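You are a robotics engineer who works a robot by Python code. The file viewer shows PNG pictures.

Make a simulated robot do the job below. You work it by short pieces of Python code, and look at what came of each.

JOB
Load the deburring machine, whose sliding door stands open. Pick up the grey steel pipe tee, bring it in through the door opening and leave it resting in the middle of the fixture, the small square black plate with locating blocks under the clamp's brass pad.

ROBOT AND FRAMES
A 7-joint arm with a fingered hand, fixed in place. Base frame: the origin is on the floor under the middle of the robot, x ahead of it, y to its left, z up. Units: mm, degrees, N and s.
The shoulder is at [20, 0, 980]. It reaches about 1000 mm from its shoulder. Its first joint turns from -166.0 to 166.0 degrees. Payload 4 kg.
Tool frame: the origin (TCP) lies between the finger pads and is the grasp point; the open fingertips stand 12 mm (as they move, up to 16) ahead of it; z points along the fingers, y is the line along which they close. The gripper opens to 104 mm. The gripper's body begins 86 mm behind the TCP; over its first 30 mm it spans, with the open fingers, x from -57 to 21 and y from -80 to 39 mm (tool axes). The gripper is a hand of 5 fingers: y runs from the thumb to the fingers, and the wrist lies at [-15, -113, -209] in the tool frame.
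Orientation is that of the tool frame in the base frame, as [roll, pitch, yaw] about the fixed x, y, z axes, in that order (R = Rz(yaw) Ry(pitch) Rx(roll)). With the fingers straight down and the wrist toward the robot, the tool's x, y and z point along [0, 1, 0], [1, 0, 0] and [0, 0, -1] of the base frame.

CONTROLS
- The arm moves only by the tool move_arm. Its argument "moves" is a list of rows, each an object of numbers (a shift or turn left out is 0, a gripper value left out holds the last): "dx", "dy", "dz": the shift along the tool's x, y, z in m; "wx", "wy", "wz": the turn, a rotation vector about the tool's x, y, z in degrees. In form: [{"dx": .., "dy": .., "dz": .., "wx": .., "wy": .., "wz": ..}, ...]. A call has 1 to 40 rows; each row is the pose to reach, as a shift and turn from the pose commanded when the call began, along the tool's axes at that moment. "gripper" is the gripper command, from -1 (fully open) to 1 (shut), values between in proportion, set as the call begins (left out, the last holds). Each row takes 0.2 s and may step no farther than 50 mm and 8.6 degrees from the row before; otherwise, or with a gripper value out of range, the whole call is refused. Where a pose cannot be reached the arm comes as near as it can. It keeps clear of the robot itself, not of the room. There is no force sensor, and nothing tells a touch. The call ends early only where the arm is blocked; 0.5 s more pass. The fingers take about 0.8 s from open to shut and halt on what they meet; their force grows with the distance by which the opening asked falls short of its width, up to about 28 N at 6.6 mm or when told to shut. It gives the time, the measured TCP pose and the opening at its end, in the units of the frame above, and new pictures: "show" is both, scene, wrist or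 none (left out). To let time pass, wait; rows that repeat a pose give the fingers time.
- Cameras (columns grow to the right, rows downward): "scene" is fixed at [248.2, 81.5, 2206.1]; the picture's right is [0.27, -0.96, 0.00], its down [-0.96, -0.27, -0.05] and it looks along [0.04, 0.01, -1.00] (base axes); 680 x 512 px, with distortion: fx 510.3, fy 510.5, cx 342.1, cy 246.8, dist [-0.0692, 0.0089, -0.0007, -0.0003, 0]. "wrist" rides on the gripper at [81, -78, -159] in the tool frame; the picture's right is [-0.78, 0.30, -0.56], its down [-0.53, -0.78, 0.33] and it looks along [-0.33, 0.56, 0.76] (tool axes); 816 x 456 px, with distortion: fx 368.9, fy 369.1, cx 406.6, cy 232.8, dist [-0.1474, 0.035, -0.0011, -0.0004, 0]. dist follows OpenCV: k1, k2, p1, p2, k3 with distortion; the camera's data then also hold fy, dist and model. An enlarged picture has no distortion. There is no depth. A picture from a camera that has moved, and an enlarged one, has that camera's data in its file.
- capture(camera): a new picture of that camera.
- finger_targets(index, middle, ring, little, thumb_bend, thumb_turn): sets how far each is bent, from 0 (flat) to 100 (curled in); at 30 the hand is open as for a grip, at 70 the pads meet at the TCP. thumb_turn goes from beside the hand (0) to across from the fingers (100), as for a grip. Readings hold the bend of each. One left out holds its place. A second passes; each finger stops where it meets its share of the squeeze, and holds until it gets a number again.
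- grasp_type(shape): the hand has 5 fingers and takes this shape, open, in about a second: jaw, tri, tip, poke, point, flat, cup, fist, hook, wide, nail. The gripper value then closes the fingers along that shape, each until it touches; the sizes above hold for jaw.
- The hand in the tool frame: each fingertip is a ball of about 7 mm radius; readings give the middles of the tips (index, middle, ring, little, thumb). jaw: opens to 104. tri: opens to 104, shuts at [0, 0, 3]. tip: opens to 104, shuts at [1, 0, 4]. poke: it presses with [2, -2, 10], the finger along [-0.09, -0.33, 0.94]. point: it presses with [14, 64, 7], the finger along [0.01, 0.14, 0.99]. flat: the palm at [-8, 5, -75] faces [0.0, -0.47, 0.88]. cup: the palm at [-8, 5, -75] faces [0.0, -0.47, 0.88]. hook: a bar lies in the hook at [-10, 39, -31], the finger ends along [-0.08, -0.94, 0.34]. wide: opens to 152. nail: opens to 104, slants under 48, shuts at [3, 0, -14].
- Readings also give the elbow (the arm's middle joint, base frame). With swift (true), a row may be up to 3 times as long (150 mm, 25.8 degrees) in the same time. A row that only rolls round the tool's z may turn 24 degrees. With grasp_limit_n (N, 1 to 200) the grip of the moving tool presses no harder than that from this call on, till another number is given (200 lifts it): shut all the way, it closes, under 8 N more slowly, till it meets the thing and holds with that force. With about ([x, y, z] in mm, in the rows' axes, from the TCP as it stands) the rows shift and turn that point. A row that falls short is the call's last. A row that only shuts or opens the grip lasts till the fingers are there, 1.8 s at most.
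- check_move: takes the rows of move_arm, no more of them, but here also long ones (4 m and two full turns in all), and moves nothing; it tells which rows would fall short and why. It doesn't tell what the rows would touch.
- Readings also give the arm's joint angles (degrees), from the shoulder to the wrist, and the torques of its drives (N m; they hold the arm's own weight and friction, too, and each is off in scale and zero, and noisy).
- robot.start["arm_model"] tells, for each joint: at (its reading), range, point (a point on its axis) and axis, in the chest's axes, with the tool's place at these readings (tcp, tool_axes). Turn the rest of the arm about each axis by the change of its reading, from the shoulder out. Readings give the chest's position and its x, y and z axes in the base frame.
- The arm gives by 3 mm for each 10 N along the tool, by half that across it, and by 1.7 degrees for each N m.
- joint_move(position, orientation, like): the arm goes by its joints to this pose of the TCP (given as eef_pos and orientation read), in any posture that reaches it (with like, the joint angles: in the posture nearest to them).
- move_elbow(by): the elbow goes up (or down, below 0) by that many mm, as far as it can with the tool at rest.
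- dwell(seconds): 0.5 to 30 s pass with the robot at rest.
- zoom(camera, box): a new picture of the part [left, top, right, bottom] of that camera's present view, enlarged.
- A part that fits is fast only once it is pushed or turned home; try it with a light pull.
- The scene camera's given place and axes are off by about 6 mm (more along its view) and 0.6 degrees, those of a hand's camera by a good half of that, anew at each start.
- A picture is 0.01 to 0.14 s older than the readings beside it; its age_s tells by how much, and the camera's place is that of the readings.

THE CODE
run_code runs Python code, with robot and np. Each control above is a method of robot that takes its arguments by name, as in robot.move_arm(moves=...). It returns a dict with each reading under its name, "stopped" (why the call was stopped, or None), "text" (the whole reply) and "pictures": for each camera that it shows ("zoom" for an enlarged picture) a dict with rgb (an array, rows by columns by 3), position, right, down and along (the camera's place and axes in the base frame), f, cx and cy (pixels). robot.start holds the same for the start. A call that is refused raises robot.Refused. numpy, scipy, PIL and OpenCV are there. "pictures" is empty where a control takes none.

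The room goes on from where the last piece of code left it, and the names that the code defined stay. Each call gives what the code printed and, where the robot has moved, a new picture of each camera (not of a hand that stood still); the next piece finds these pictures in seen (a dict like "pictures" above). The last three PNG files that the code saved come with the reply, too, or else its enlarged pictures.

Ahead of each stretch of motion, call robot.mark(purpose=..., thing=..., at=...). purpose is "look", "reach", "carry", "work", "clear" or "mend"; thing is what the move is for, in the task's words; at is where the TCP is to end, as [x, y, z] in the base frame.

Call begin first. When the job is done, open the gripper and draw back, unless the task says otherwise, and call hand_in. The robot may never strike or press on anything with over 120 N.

Request:
begin()

```text
The code runs in /workdir/runs/start0.
time_s: 0.0
eef_pos: [218.3, 372.9, 1210.3]
orientation: [-180.0, -0.1, 90.1]
opening: 103.6
shape: jaw
bend: [30.0, 30.0, 30.0, 30.0, 30.0, 97.0]
fingertips: [[5.9, 58.1, 2.4], [-11.3, 58.9, 3.7], [-28.1, 58.4, -0.2], [-41.9, 57.5, -19.0], [-0.2, -58.6, 1.6]]
joint angles: [24.0, -22.7, 73.7, 82.2, -7.1, 80.8, 52.7]
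joint torques: [0.09, 6.33, -3.0, -8.46, -0.69, -0.61, -0.07]
elbow: [-114.2, 60.6, 1332.5]
chest position: [-0.1, 0.7, 980.6]
chest axes: [[1.0, -0.0002, 0.0], [0.0002, 1.0, 0.0], [0.0, 0.0, 1.0]]
at 0 s; pictures: scene, wrist
```

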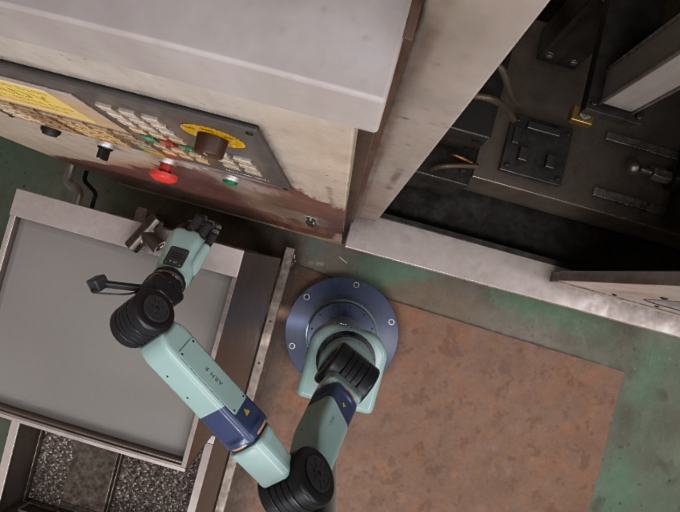

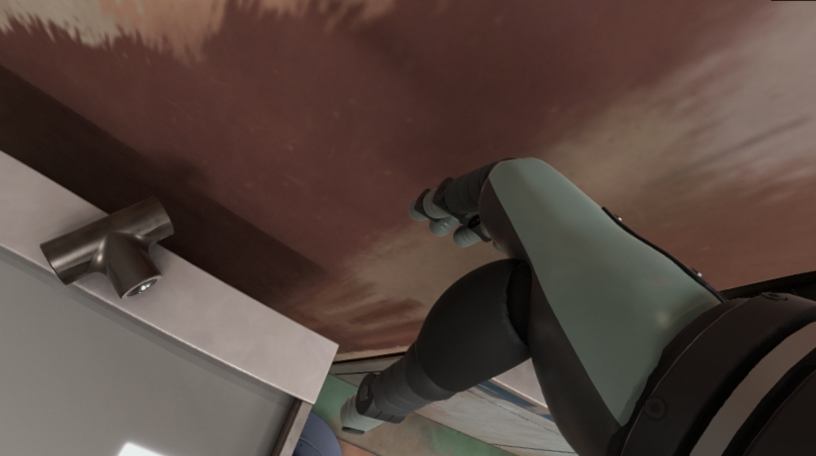

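```python
import json
print({k:(v if k not in('pictures',) else None) for k,v in robot.start.items()})
for k,p in robot.start['pictures'].items():
    print(k,{a:b for a,b in p.items() if a!='rgb'})
from PIL import Image
def sv(p,name): Image.fromarray(p['rgb']).save(name)
z1=robot.zoom(camera='scene',box=[100,180,220,280])
z2=robot.zoom(camera='scene',box=[470,70,640,210])
z3=robot.zoom(camera='wrist',box=[20,170,200,320])
for i,z in enumerate([z1,z2,z3]):
    p=z['pictures']['zoom']; print({a:b for a,b in p.items() if a!='rgb'},p['rgb'].shape); sv(p,f'z{i}.png')
```

```text
{'stopped': None, 'text': 'time_s: 0.0\neef_pos: [218.3, 372.9, 1210.3]\norientation: [-180.0, -0.1, 90.1]\nopening: 103.6\nshape: jaw\nbend: [30.0, 30.0, 30.0, 30.0, 30.0, 97.0]\nfingertips: [[5.9, 58.1, 2.4], [-11.3, 58.9, 3.7], [-28.1, 58.4, -0.2], [-41.9, 57.5, -19.0], [-0.2, -58.6, 1.6]]\njoint angles: [24.0, -22.7, 73.7, 82.2, -7.1, 80.8, 52.7]\njoint torques: [0.09, 6.33, -3.0, -8.46, -0.69, -0.61, -0.07]\nelbow: [-114.2, 60.6, 1332.5]\nchest position: [-0.1, 0.7, 980.6]\nchest axes: [[1.0, -0.0002, 0.0], [0.0002, 1.0, 0.0], [0.0, 0.0, 1.0]]', 'time_s': 0.0, 'eef_pos': [218.3, 372.9, 1210.3], 'orientation': [-180.0, -0.1, 90.1], 'opening': 103.6, 'shape': 'jaw', 'bend': [30.0, 30.0, 30.0, 30.0, 30.0, 97.0], 'fingertips': [[5.9, 58.1, 2.4], [-11.3, 58.9, 3.7], [-28.1, 58.4, -0.2], [-41.9, 57.5, -19.0], [-0.2, -58.6, 1.6]], 'joint angles': [24.0, -22.7, 73.7, 82.2, -7.1, 80.8, 52.7], 'joint torques': [0.09, 6.33, -3.0, -8.46, -0.69, -0.61, -0.07], 'elbow': [-114.2, 60.6, 1332.5], 'chest position': [-0.1, 0.7, 980.6], 'chest axes': [[1.0, -0.0002, 0.0], [0.0002, 1.0, 0.0], [0.0, 0.0, 1.0]], 'pictures': None, 'arm_model': {'at': [24.04, -22.67, 73.68, 82.24, -7.11, 80.76, 52.7], 'range': [[-164.0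, 164.0], [-84.0, 118.0], [-147.0, 147.0], [2.0, 152.0], [-164.0, 164.0], [-115.0, 115.0], [-172.0, 172.0]], 'point': [[20.0, 0.0, -190.0], [20.0, 0.0, 0.0], [-20.1, 17.9, 105.2], [-113.8, 59.7, 350.6], [-43.9, 155.1, 378.8], [104.5, 358.0, 438.7], [146.6, 358.0, 382.8]], 'axis': [[0.0, 0.0, -1.0], [0.4073, 0.9133, 0.0], [-0.352, 0.157, 0.9227], [-0.6944, 0.6173, -0.3699], [0.5744, 0.785, 0.2318], [-0.6353, 0.6062, -0.4784], [0.6016, 0.0001, -0.7988]], 'slides': [False, False, False, False, False, False, False], 'tcp': [218.0, 373.0, 229.5], 'tool_axes': [[0.0001, 1.0, 0.0002], [1.0, -0.0001, -0.0002], [-0.0002, 0.0002, -1.0]]}}
scene {'position': array([ 248.2,   81.5, 2206.1]), 'right': array([ 0.2716, -0.9624,  0.    ]), 'down': array([-0.9614, -0.2713, -0.0466]), 'along': array([ 0.0448,  0.0126, -0.9989]), 'f': 510.3, 'cx': 342.1, 'cy': 246.8, 'fy': 510.5, 'dist': array([-0.0692,  0.0089, -0.0007, -0.0003,  0.    ]), 'model': 'radial', 'age_s': 0.098}
wrist {'position': array([ 140.2,  454. , 1368.9]), 'right': array([ 0.2951, -0.7761,  0.5572]), 'down': array([-0.7777, -0.5339, -0.3319]), 'along': array([ 0.5551, -0.3354, -0.7611]), 'f': 368.9, 'cx': 406.6, 'cy': 232.8, 'fy': 369.1, 'dist': array([-0.1474,  0.035 , -0.0011, -0.0004,  0.    ]), 'model': 'radial', 'age_s': 0.092}
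{'position': array([ 248.2,   81.5, 2206.1]), 'right': array([ 0.2716, -0.9624,  0.    ]), 'down': array([-0.9614, -0.2713, -0.0466]), 'along': array([ 0.0448,  0.0126, -0.9989]), 'f': 2577.3, 'cx': 1270.7, 'cy': 342.3, 'age_s': 0.098} (513, 680, 3)
{'position': array([ 248.2,   81.5, 2206.1]), 'right': array([ 0.2716, -0.9624,  0.    ]), 'down': array([-0.9614, -0.2713, -0.0466]), 'along': array([ 0.0448,  0.0126, -0.9989]), 'f': 1801.8, 'cx': -430.2, 'cy': 643.7, 'age_s': 0.098} (513, 680, 3)
{'position': array([ 140.2,  454. , 1368.9]), 'right': array([ 0.2951, -0.7761,  0.5572]), 'down': array([-0.7777, -0.5339, -0.3319]), 'along': array([ 0.5551, -0.3354, -0.7611]), 'f': 953.5, 'cx': 1271.9, 'cy': 187.1, 'age_s': 0.092} (453, 816, 3)
at 0 s; pictures: z0.png, z1.png, z2.png
```

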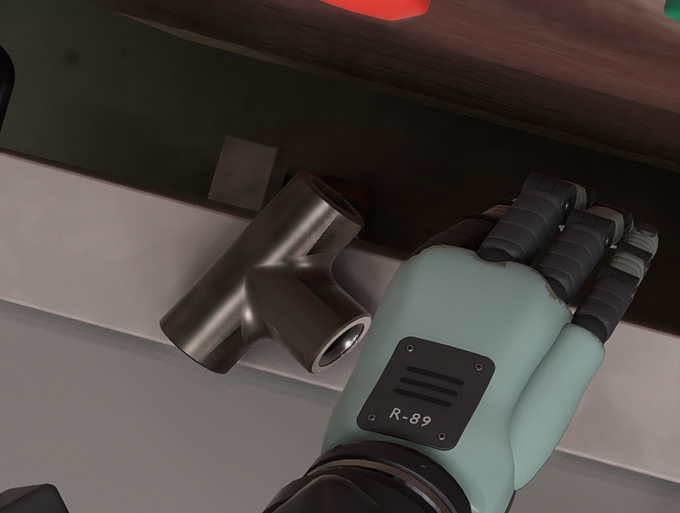

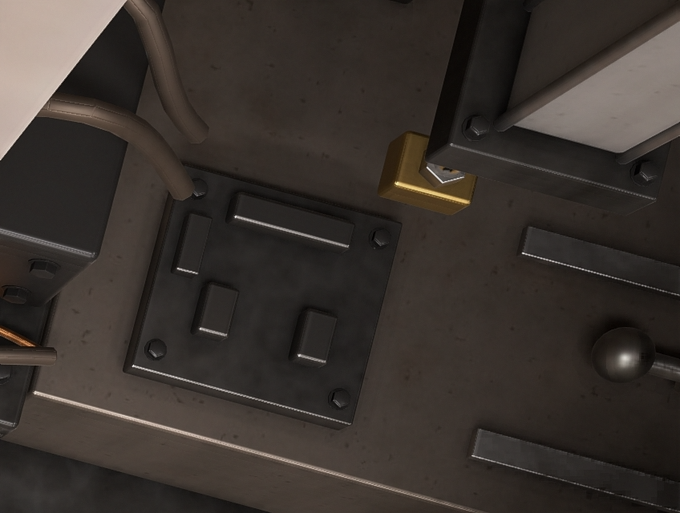

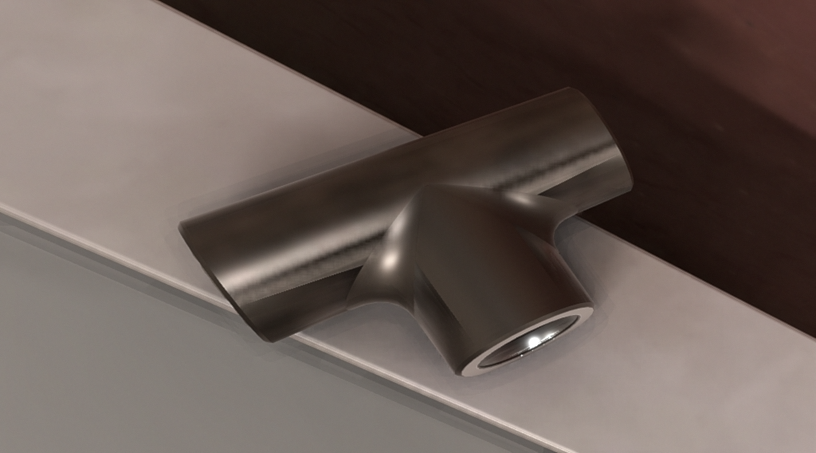

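```python
Z0=z1['pictures']['zoom'];Z1=z2['pictures']['zoom'];Z2=z3['pictures']['zoom']
za=robot.zoom(camera='scene',box=[340,0,680,256])['pictures']['zoom']
zb=robot.zoom(camera='scene',box=[320,130,680,400])['pictures']['zoom']
zc=robot.zoom(camera='scene',box=[0,40,360,310])['pictures']['zoom']
for n,p in zip('abc',[za,zb,zc]):
    print({a:b for a,b in p.items() if a in('f','cx','cy')})
    im=np.clip((p['rgb']/255.)**0.65*255,0,255).astype(np.uint8)
    Image.fromarray(im).resize((1360,1026),Image.LANCZOS).save(f'z{n}.png')
```

```text
{'f': 973.7, 'cx': 3.9, 'cy': 493.7}
{'f': 929.5, 'cx': 40.4, 'cy': 221.3}
{'f': 925.9, 'cx': 647.1, 'cy': 392.5}
at 0 s; pictures: za.png, zb.png, zc.png
```

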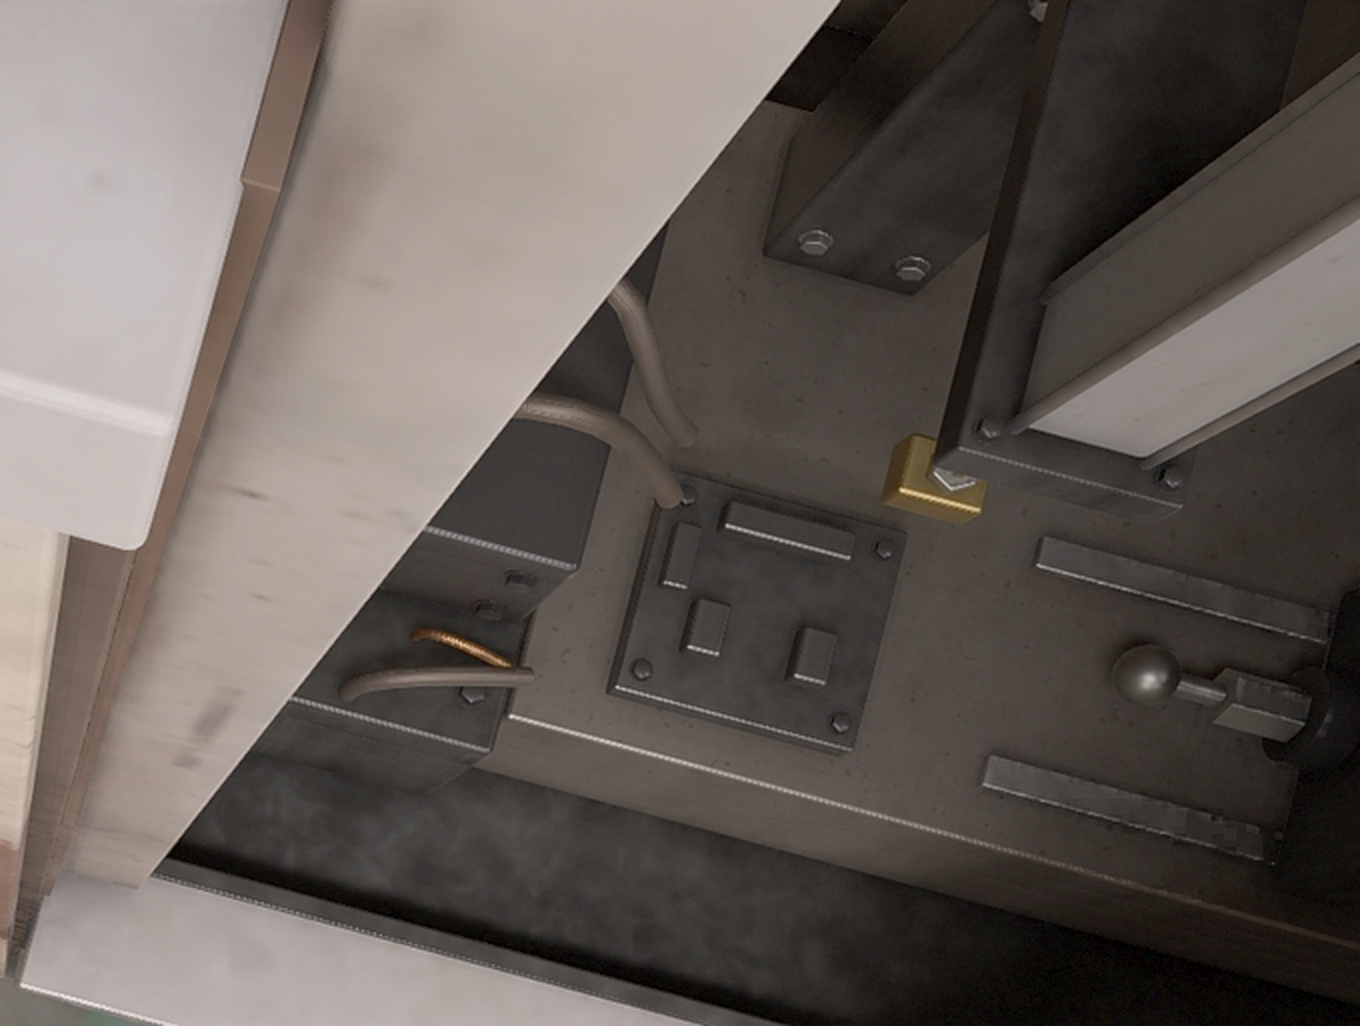

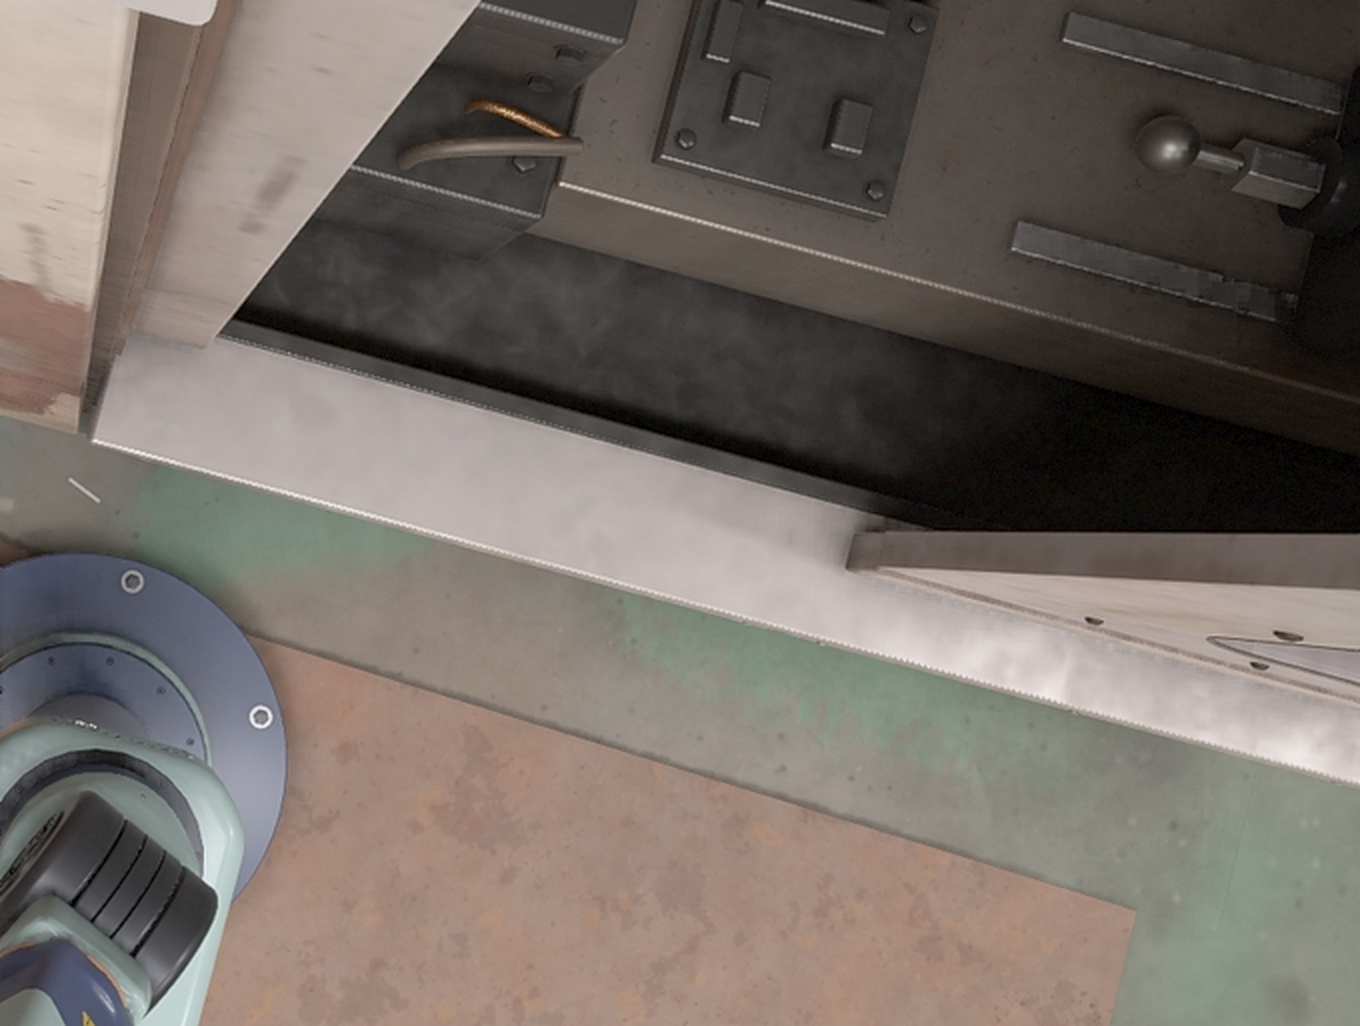

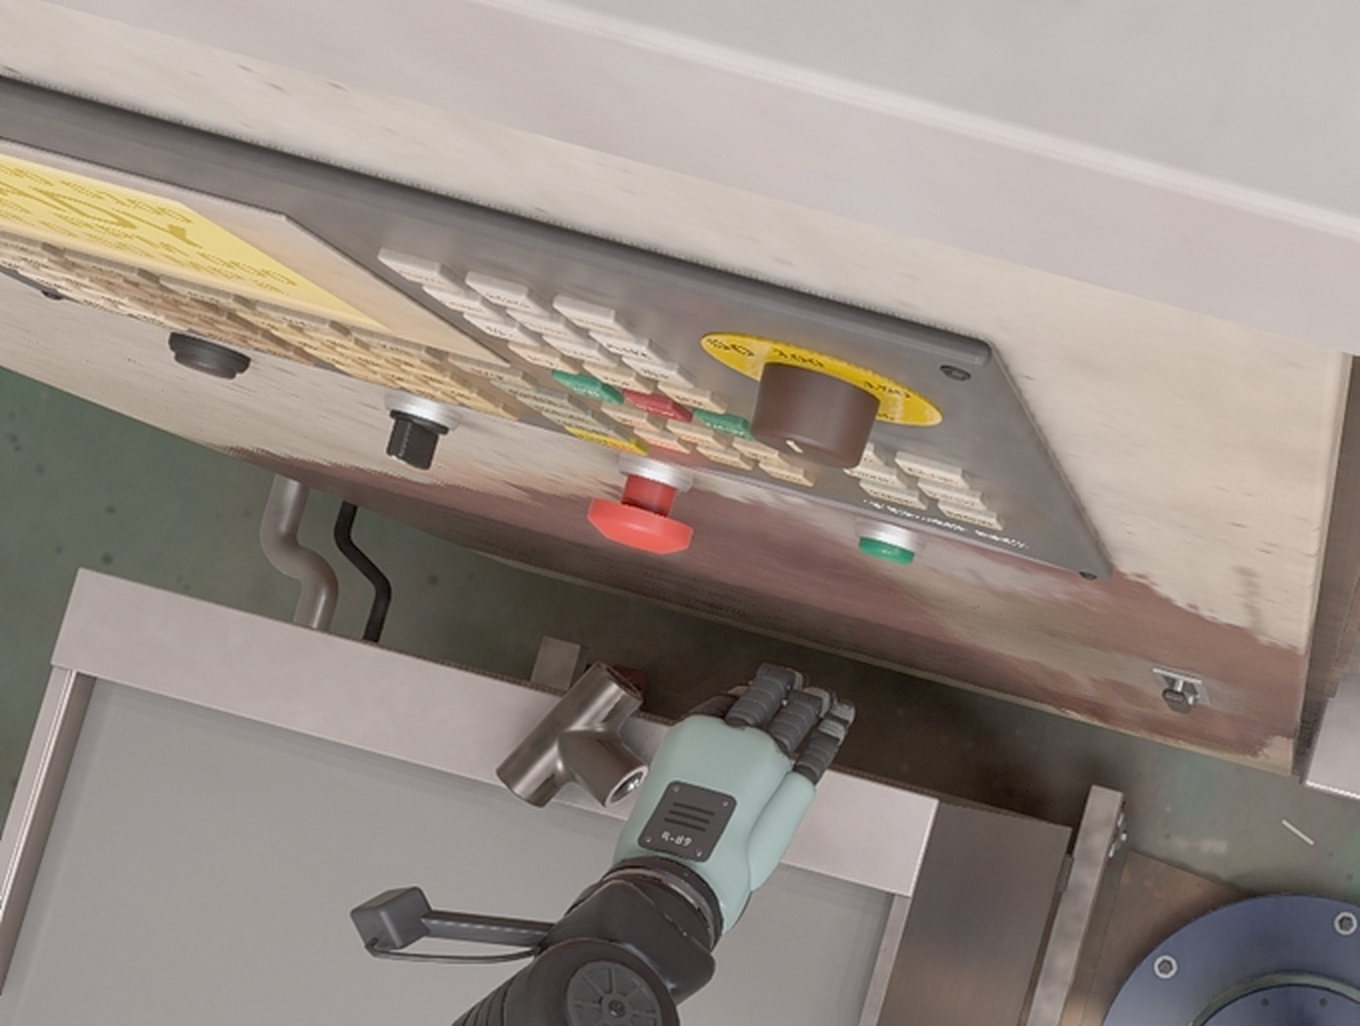

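```python
import cv2
from scipy.spatial.transform import Rotation as Rot
np.set_printoptions(precision=1,suppress=True)
S0=robot.start['pictures']['scene'];W0=robot.start['pictures']['wrist']
def axes(p):
    M=np.array([p['right'],p['down'],p['along']],float).T
    U,_,V=np.linalg.svd(M); return U@V
def ray(p,u,v):
    if 'dist' in p:
        K=np.array([[p['f'],0,p['cx']],[0,p.get('fy',p['f']),p['cy']],[0,0,1]])
        x,y=cv2.undistortPointsIter(np.array([[[u,v]]],float),K,np.array(p['dist']),None,None,(3,100,1e-9))[0,0]
    else: x,y=(u-p['cx'])/p['f'],(v-p['cy'])/p['f']
    d=axes(p)@np.array([x,y,1.]); return np.array(p['position'],float),d/np.linalg.norm(d)
def proj(p,P):
    P=np.atleast_2d(np.array(P,float)); c=(P-p['position'])@axes(p)
    x=c[:,0]/c[:,2];y=c[:,1]/c[:,2]
    if 'dist' in p:
        k1,k2,p1,p2,k3=p['dist'];r=x*x+y*y;s=1+k1*r+k2*r*r+k3*r**3
        x,y=x*s+2*p1*x*y+p2*(r+2*x*x),y*s+p1*(r+2*y*y)+2*p2*x*y
    return np.c_[x*p['f']+p['cx'],y*p.get('fy',p['f'])+p['cy']]
def onz(p,u,v,z):
    o,d=ray(p,u,v);return o+d*(z-o[2])/d[2]
def onx(p,u,v,x):
    o,d=ray(p,u,v);return o+d*(x-o[0])/d[0]
def tri(*obs):
    A=np.zeros((3,3));b=np.zeros(3);rs=[]
    for p,u,v in obs:
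        o,d=ray(p,u,v);M=np.eye(3)-np.outer(d,d);A+=M;b+=M@o;rs.append((o,M))
    X=np.linalg.solve(A,b);return X,[round(float(np.linalg.norm(M@(X-o))),1) for o,M in rs]
print('branch',tri((Z0,341,344),(Z2,527,341)))
print('far',tri((Z0,333,198),(Z2,603,138)))
print('near',tri((Z0,192,345),(Z2,226,283)))
print('crotch',tri((Z0,247,272),(Z2,427,184)))
print('ledge corner far',tri((zc,938/2,800/2),(W0,338,344)))
print('ledge corner near',tri((zc,912/2,895/2),(W0,314,404)))
for z in (950,1000,1050):
    print(z,[onz(zc,u/2,v/2,z) for u,v in [(80,569),(52,662),(938,800),(912,895)]])
```

```text
branch (array([ 188.2,  498.4, 1054.3]), [2.9, 2.9])
far (array([ 248.2,  519.6, 1052.5]), [0.4, 0.4])
near (array([ 170.3,  545. , 1091.3]), [0.3, 0.3])
crotch (array([ 207. ,  533.7, 1085.6]), [0.3, 0.3])
ledge corner far (array([ 234.1,  319.1, 1003.4]), [4.7, 4.7])
ledge corner near (array([ 170.5,  317.7, 1000.2]), [4.7, 4.7])
950 [array([221.5, 935.3, 950. ]), array([155.5, 934.5, 950. ]), array([229.1, 327.3, 950. ]), array([162.5, 326.2, 950. ])]
1000 [array([ 222.6,  901.3, 1000. ]), array([ 159.2,  900.5, 1000. ]), array([ 229.8,  317.5, 1000. ]), array([ 165.9,  316.5, 1000. ])]
1050 [array([ 223.6,  867.3, 1050. ]), array([ 162.9,  866.6, 1050. ]), array([ 230.6,  307.7, 1050. ]), array([ 169.3,  306.7, 1050. ])]
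at 0 s; pictures: none, as the robot has not moved
```

```python
def enh(p,name,g=0.6,s=2):
    im=np.clip((p['rgb']/255.)**g*255,0,255).astype(np.uint8)
    h,w=im.shape[:2]
    Image.fromarray(im).resize((int(w*s),int(h*s)),Image.LANCZOS).save(name)
ZF=robot.zoom(camera='scene',box=[488,108,588,193])['pictures']['zoom']
ZT=robot.zoom(camera='scene',box=[110,200,190,260])['pictures']['zoom']
ZB=robot.zoom(camera='scene',box=[270,265,420,400])['pictures']['zoom']
enh(ZF,'a.png',0.5);enh(ZT,'b.png');enh(ZB,'c.png',0.8)
for p in (ZF,ZT,ZB): print(p['f'],p['cx'],p['cy'])
for z in (900,950,1000,1050): print(z,[onz(Z1,u,v,z) for u,v in [(131,365),(350,423),(401,221),(183,166)]])
```

```text
2993.9 -828.0 830.5
4207.7 1941.4 396.6
1921.4 328.7 -68.6
900 [array([ 614.5, -241.4,  900. ]), array([ 616.7, -406.2,  900. ]), array([ 771.2, -404.6,  900. ]), array([ 767.3, -240.2,  900. ])]
950 [array([ 600.5, -229. ,  950. ]), array([ 602.5, -387.5,  950. ]), array([ 751.2, -386. ,  950. ]), array([ 747.5, -227.9,  950. ])]
1000 [array([ 586.4, -216.7, 1000. ]), array([ 588.4, -368.9, 1000. ]), array([ 731.2, -367.4, 1000. ]), array([ 727.6, -215.5, 1000. ])]
1050 [array([ 572.4, -204.3, 1050. ]), array([ 574.3, -350.2, 1050. ]), array([ 711.2, -348.8, 1050. ]), array([ 707.7, -203.2, 1050. ])]
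at 0 s; pictures: a.png, b.png, c.png
```

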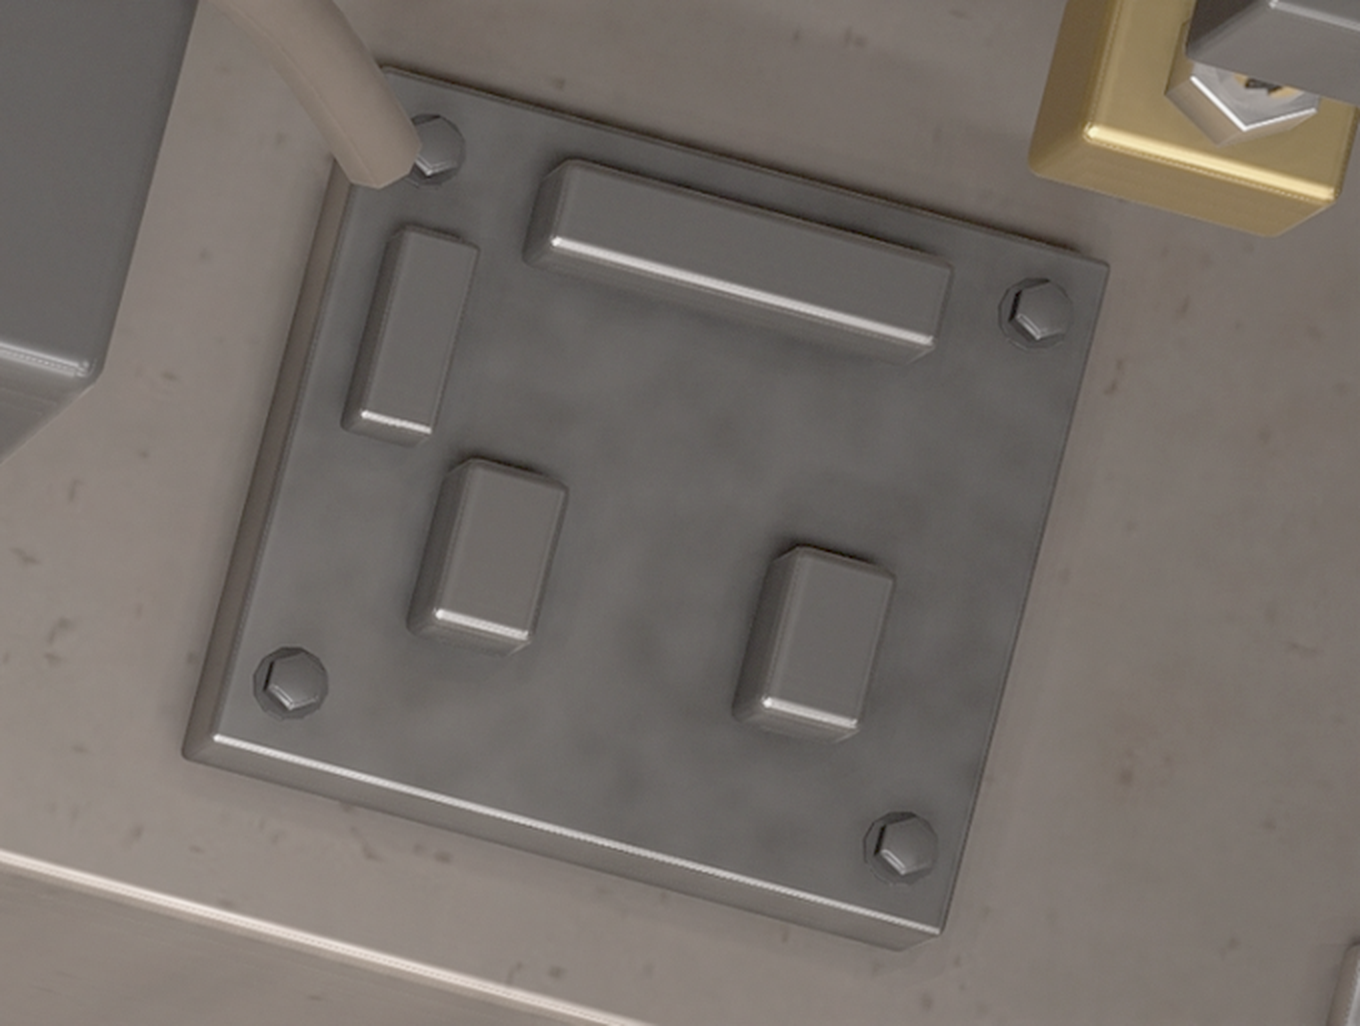

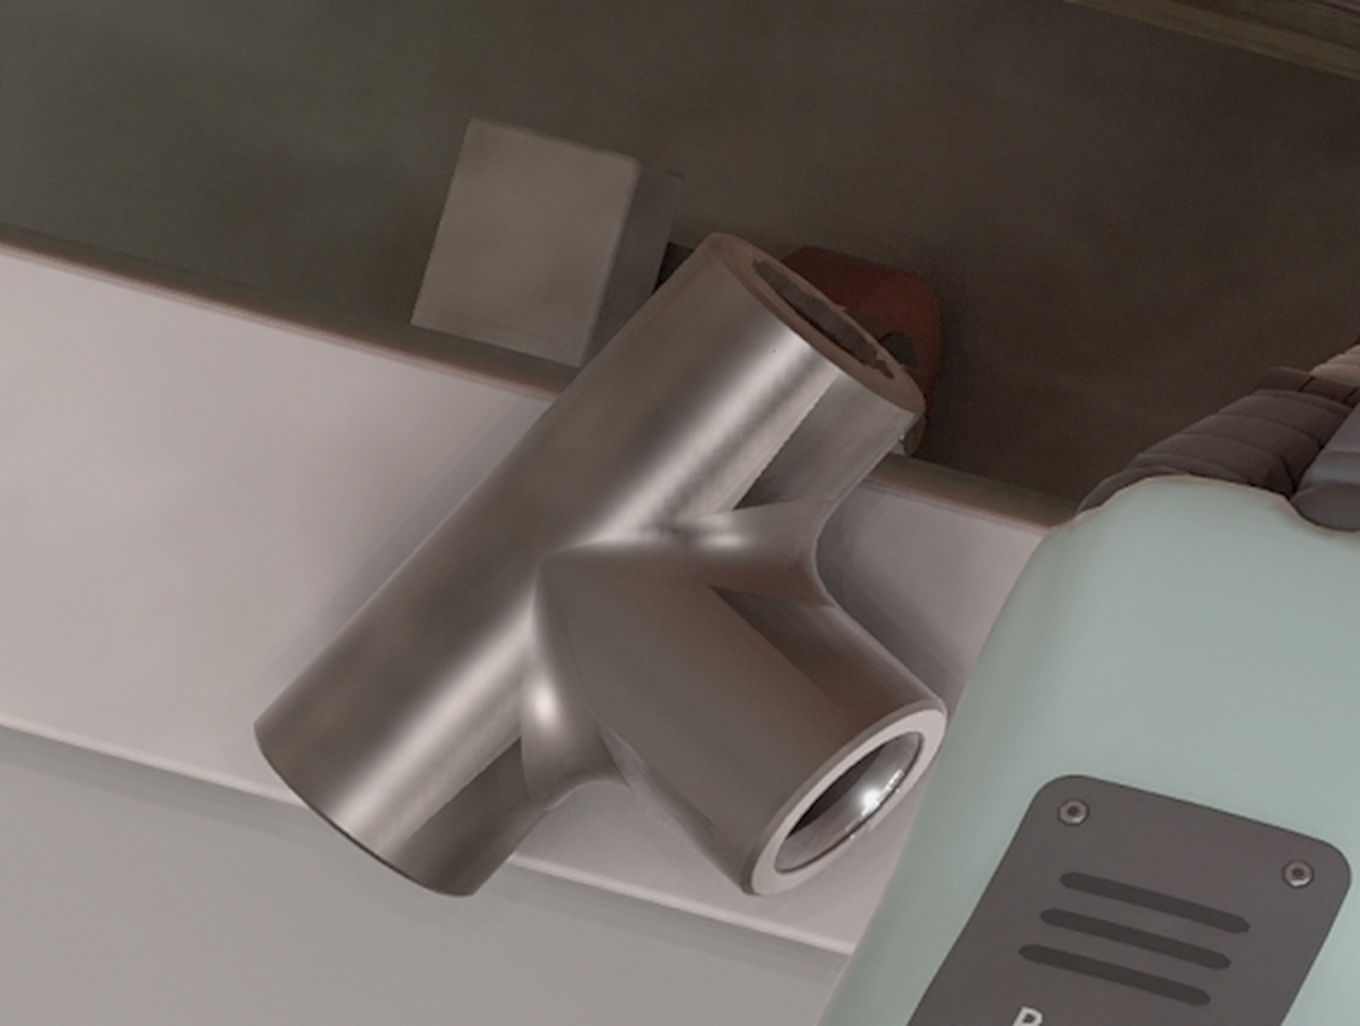

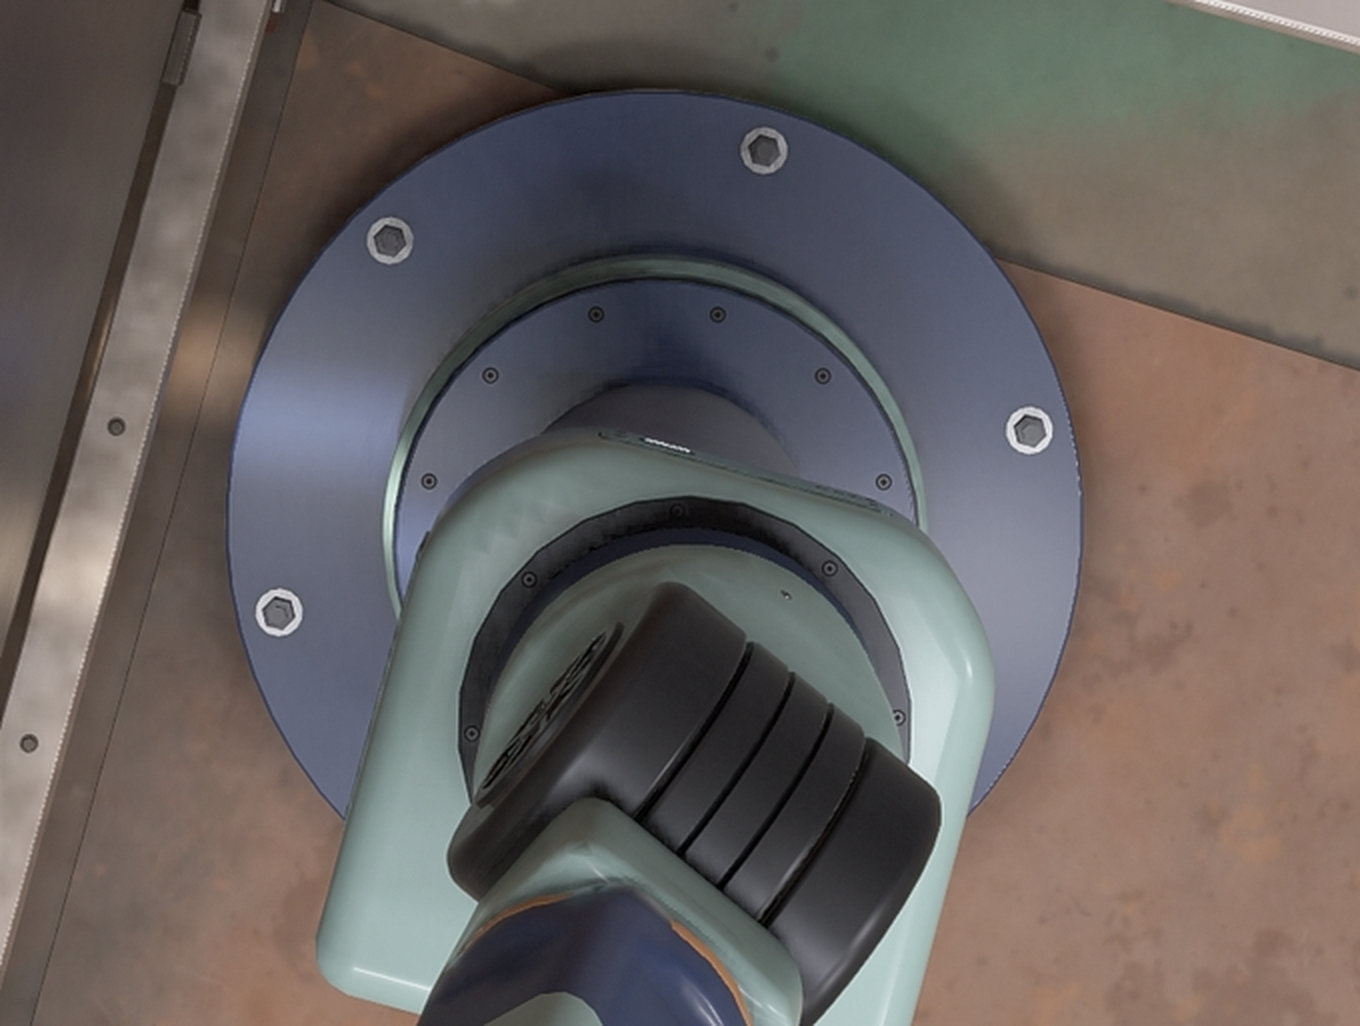

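```python
def h(u,v): return ((u+.5)/2-.5,(v+.5)/2-.5)
for z in (0,25):
    B=[onz(ZB,*h(u,v),z) for u,v in [(279,612),(389.5,241),(764,150.5),(1029,430)]]
    print(z,B,(B[0]+B[3])/2, np.degrees(np.arctan2(*(B[0]-B[3])[1::-1])))
print('fixture at z=1000')
pts={'plate':[(215,740),(940,935),(1110,265),(385,68)],
'rail top':[(548,245),(934,348),(954,264),(567,158)],
'stop top':[(358,416),(431,436),(478,246),(404,225)],
'L top':[(431,616),(528,642),(569,484),(472,458)],
'R top':[(760,704),(857,730),(896,571),(798,545)]}
for k,v in pts.items(): print(k,[onz(ZF,*h(*q),1000 if k=='plate' else 1012)[:2] for q in v])
# block heights from vertical edges
def height(p,top,bot,zb):
    b=onz(p,*h(*bot),zb);o,d=ray(p,*h(*top))
    t=np.dot(b[:2]-o[:2],d[:2])/np.dot(d[:2],d[:2]);X=o+t*d;return X[2]-zb,X[:2]-b[:2]
print('rail',height(ZF,(548,245),(524,264),1000),'L',height(ZF,(431,616),(407,633),1000),'R',height(ZF,(760,704),(732,719),1000),'stop',height(ZF,(358,416),(341,431),1000),'plate',height(ZF,(215,740),(183,756),988))
for z in (1000,1020,1040):
    e=[onz(ZT,*h(*q),z) for q in [(819,324),(362,806),(848,799)]]
    c=(e[0]+e[1])/2
    print(z,e,c,np.linalg.norm(e[0]-e[1]),np.linalg.norm(e[2]-c),np.degrees(np.arctan2(*(e[0]-e[1])[1::-1])),np.degrees(np.arctan2(*(e[2]-c)[1::-1])))
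    e=[onz(Z2,*q,z) for q in [(603,138),(226,283),(527,341)]]
    c=(e[0]+e[1])/2
    print('  w',e,c,np.linalg.norm(e[0]-e[1]),np.linalg.norm(e[2]-c),np.degrees(np.arctan2(*(e[0]-e[1])[1::-1])),np.degrees(np.arctan2(*(e[2]-c)[1::-1])))
```

```text
0 [array([-122.2,  201.1,    0. ]), array([ 97.3, 198.4,   0. ]), array([205.2,   6.2,   0. ]), array([  93.1, -182.4,    0. ])] [-14.6   9.4   0. ] 119.3094136991794
25 [array([-118. ,  199.8,   25. ]), array([ 99. , 197.1,  25. ]), array([205.7,   7. ,  25. ]), array([  94.8, -179.4,   25. ])] [-11.6  10.2  25. ] 119.3094136991794
fixture at z=1000
plate [array([ 585.8, -218. ]), array([ 587.2, -369.8]), array([ 729.7, -368.4]), array([ 728.9, -215.8])]
rail top [array([ 698.1, -253.8]), array([ 698.9, -334. ]), array([ 716.6, -333.6]), array([ 716.3, -252.9])]
stop top [array([ 653.9, -225.8]), array([ 654., -241.]), array([ 694.1, -240.2]), array([ 694.1, -224.7])]
L top [array([ 618.6, -250.4]), array([ 618.8, -270.5]), array([ 652.1, -270.3]), array([ 651.9, -250.1])]
R top [array([ 619.3, -318.6]), array([ 619.5, -338.7]), array([ 652.9, -338.1]), array([ 652.6, -317.8])]
rail (np.float64(13.454976019288097), array([0.1, 0.1])) L (np.float64(14.492157765513866), array([0.2, 0.2])) R (np.float64(14.255122255587366), array([0.1, 0.1])) stop (np.float64(10.936134480416968), array([0.2, 0.3])) plate (np.float64(19.646555442628824), array([-0.5, -0.6]))
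1000 [array([ 247.7,  539.3, 1000. ]), array([ 163.4,  582.5, 1000. ]), array([ 183.3,  515.6, 1000. ])] [ 205.6  560.9 1000. ] 94.67200716589144 50.42620805076284 -27.09216826118541 -116.17355478806299
  w [array([ 266.4,  530.9, 1000. ]), array([ 180.4,  575.3, 1000. ]), array([ 198.9,  508.5, 1000. ])] [ 223.4  553.1 1000. ] 96.74990644900438 50.833858406259395 -27.325688128383717 -118.73448232767423
1020 [array([ 247.7,  531.8, 1020. ]), array([ 164.8,  574.2, 1020. ]), array([ 184.4,  508.5, 1020. ])] [ 206.3  553.  1020. ] 93.1021206363186 49.59002186303756 -27.09216826118547 -116.17355478806304
  w [array([ 259.5,  526.7, 1020. ]), array([ 178.2,  568.7, 1020. ]), array([ 195.8,  505.6, 1020. ])] [ 218.9  547.7 1020. ] 91.50458758486755 48.077888853195674 -27.3256881283838 -118.73448232767423
1040 [array([ 247.7,  524.2, 1040. ]), array([ 166.2,  565.8, 1040. ]), array([ 185.5,  501.3, 1040. ])] [ 207.  545. 1040.] 91.53223410674572 48.75383567531255 -27.09216826118547 -116.17355478806299
  w [array([ 252.7,  522.6, 1040. ]), array([ 176. ,  562.2, 1040. ]), array([ 192.6,  502.6, 1040. ])] [ 214.4  542.4 1040. ] 86.25926872073067 45.32191930013202 -27.32568812838375 -118.73448232767426
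at 0 s; pictures: none, as the robot has not moved
```

```python
def fixcam(p,dpos,rv):
    q=dict(p);R=Rot.from_rotvec(np.radians(rv)).as_matrix()
    q['position']=np.array(p['position'])+dpos
    for k in('right','down','along'): q[k]=R@np.array(p[k])
    return q
from scipy.optimize import least_squares
bolts=[(279,612),(389.5,241),(764,150.5),(1029,430)];ang=[120,60,0,-60]
pairs=[((zc,469,400),(W0,338,344)),((zc,456,447.5),(W0,314,404)),((ZT,*h(848,799)),(Z2,527,341)),((ZT,*h(819,324)),(Z2,603,138)),((ZT,*h(362,806)),(Z2,226,283))]
def res(x):
    r=list(x[:3]/[4,4,8])+list(x[3:6]/0.4)+list(x[6:9]/2.5)+list(x[9:12]/0.25)
    c=fixcam(ZB,x[:3],x[3:6])
    for b,a in zip(bolts,ang):
        r+=list((proj(c,[x[12]*np.cos(np.radians(a)),x[12]*np.sin(np.radians(a)),20])[0]-h(*b))/0.7)
    for i,(a,b) in enumerate(pairs):
        P=x[13+3*i:16+3*i]
        r+=list((proj(fixcam(a[0],x[:3],x[3:6]),P)[0]-a[1:])/(a[0]['f']/1200*1.0))
        r+=list((proj(fixcam(b[0],x[6:9],x[9:12]),P)[0]-b[1:])/(b[0]['f']/400*1.0))
    r+=[(x[15]-x[18])/1,(x[21]-x[15]-17)/1,(x[24]-x[15]-17)/1,(x[27]-x[15]-17)/1]
    return np.array(r)
x0=np.r_[np.zeros(12),218,[234,319,1003,170,317,1000,190,505,1020,250,527,1020,170,570,1020]]
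s=least_squares(res,x0);xs=s.x;print(xs[:13].round(2),xs[13:].reshape(-1,3),s.cost)
print(np.sqrt(np.diag(np.linalg.inv(s.jac.T@s.jac))))
C=lambda p:fixcam(p,xs[:3],xs[3:6])
print('cab floor',[onz(C(zc),*h(*q),z) for q in [(1290,775),(900,680),(470,555)] for z in (0,100)])
for X in (360,380,400,420):
    print(X,'estop base',onx(C(zc),*h(655,470),X),'edge top',onx(C(zc),*h(1345,355),X),'panel br',onx(C(zc),*h(1110,578),X),'key',onx(C(zc),*h(1180,680),X))
for z in (700,800,900):
    print(z,'sill',[onz(C(zb),*h(*q),z) for q in [(92,440),(1350,778),(218,335),(850,568),(855,533)]])
for z in (1150,1200,1250,1300):
    print(z,'pad',[onz(C(ZF),*h(*q),z) for q in [(1030,168),(1275,238)]],'bracket',[onz(C(za),*h(*q),z) for q in [(933,468),(1160,525)]])
```

```text
[  7.2   0.2  -4.5  -0.2  -0.1   0.5  -5.4  -0.3   0.8  -0.2   0.3   0.6
 217.5] [[ 236.7  314.8  989.3]
 [ 171.4  313.2  988.9]
 [ 189.9  506.8 1006.3]
 [ 254.8  529.6 1007. ]
 [ 170.7  572.2 1006.5]] 17.708486927265852
[3.4 3.7 5.5 0.1 0.1 0.1 1.8 2.2 2.4 0.2 0.2 0.2 0.7 1.8 2.  4.7 1.7 2.
 4.7 1.7 2.9 4.8 1.9 3.  4.7 1.8 3.4 4.8]
cab floor [array([368.3, 111.4,   0. ]), array([363.1, 110.1, 100. ]), array([347.1, 589.6,   0. ]), array([343. , 566.5, 100. ]), array([ 347. , 1125.9,    0. ]), array([ 342.9, 1078.5,  100. ])]
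360 estop base [ 360.   440.5 1285.9] edge top [ 360.   100.  1828.6] panel br [ 360.   195.  1376.9] key [360.  187.6 957.8]
380 estop base [ 380.   509.1 1110.8] edge top [ 380.   103.5 1757.3] panel br [ 380.   216.7 1219.2] key [380.  207.9 720. ]
400 estop base [400.  577.7 935.7] edge top [ 400.   106.9 1686. ] panel br [ 400.   238.3 1061.5] key [400.  228.1 482.2]
420 estop base [420.  646.3 760.6] edge top [ 420.   110.4 1614.7] panel br [420.  260.  903.7] key [420.  248.3 244.3]
700 sill [array([330.1,  88.3, 700. ]), array([ 351.7, -958.7,  700. ]), array([440.5,  14. , 700. ]), array([ 401.9, -528.2,  700. ]), array([ 430.3, -524.7,  700. ])]
800 sill [array([325.1,  87.9, 800. ]), array([ 345.2, -889.4,  800. ]), array([428.2,  18.5, 800. ]), array([ 392.1, -487.6,  800. ]), array([ 418.6, -484.3,  800. ])]
900 sill [array([320.1,  87.4, 900. ]), array([ 338.8, -820.1,  900. ]), array([415.9,  23. , 900. ]), array([ 382.4, -446.9,  900. ]), array([ 407. , -443.9,  900. ])]
1150 pad [array([ 694. , -293.4, 1150. ]), array([ 694.1, -338.7, 1150. ])] bracket [array([ 720.3, -315.6, 1150. ]), array([ 724.7, -443.4, 1150. ])]
1200 pad [array([ 673.2, -275.6, 1200. ]), array([ 673.2, -318.7, 1200. ])] bracket [array([ 698.2, -296.7, 1200. ]), array([ 702.4, -418.4, 1200. ])]
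1250 pad [array([ 652.3, -257.7, 1250. ]), array([ 652.4, -298.7, 1250. ])] bracket [array([ 676.1, -277.8, 1250. ]), array([ 680. , -393.4, 1250. ])]
1300 pad [array([ 631.5, -239.9, 1300. ]), array([ 631.5, -278.7, 1300. ])] bracket [array([ 654. , -258.9, 1300. ]), array([ 657.7, -368.5, 1300. ])]
at 0 s; pictures: none, as the robot has not moved
```

```python
def pose(r): return np.array(r['eef_pos'],float),Rot.from_euler('xyz',r['orientation'],degrees=True).as_matrix()
P0,R0=pose(robot.start)
def intool(p,u,v,x,P,R):
    o,d=ray(p,u,v);o=R.T@(o-P);d=R.T@d;return o+d*(x-o[0])/d[0]
for q in [(410,208),(450,178),(505,160),(540,160),(605,207),(650,240),(720,293),(780,293),(815,302)]:
    print(q,[intool(W0,*q,x,P0,R0) for x in (10,0,-15)])
ZW=robot.zoom(camera='wrist',box=[250,300,430,450])['pictures']['zoom']
ZH=robot.zoom(camera='wrist',box=[320,120,640,450])['pictures']['zoom']
ZL=robot.zoom(camera='scene',box=[180,205,280,290])['pictures']['zoom']
enh(ZW,'a.png',0.7,1.5);enh(ZH,'b.png',0.6,1.5);enh(ZL,'c.png',0.7)
```

```text
(410, 208) [array([10. , 63.1, 11.2]), array([ 0. , 82.8, 34.9]), array([-15. , 112.4,  70.5])]
(450, 178) [array([ 10. ,  66.2, -26.6]), array([ 0. , 86.4, -8.2]), array([-15. , 116.6,  19.5])]
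(505, 160) [array([ 10. ,  50.1, -70.5]), array([  0. ,  68. , -58.2]), array([-15. ,  94.9, -39.7])]
(540, 160) [array([ 10. ,  35.4, -91.3]), array([  0. ,  51.3, -81.9]), array([-15. ,  75.1, -67.8])]
(605, 207) [array([  10. ,   -2.5, -117.4]), array([   0. ,    8.1, -111.7]), array([ -15. ,   23.9, -103.1])]
(650, 240) [array([  10. ,  -18.5, -128.7]), array([   0. ,  -10.2, -124.5]), array([ -15. ,    2.2, -118.3])]
(720, 293) [array([  10. ,  -35.9, -140.9]), array([   0. ,  -30. , -138.5]), array([ -15. ,  -21.2, -134.8])]
(780, 293) [array([  10. ,  -38.3, -149.7]), array([   0. ,  -32.7, -148.5]), array([ -15. ,  -24.4, -146.6])]
(815, 302) [array([  10. ,  -40.8, -153.4]), array([   0. ,  -35.6, -152.7]), array([ -15. ,  -27.8, -151.6])]
at 0 s; pictures: a.png, b.png, c.png
```

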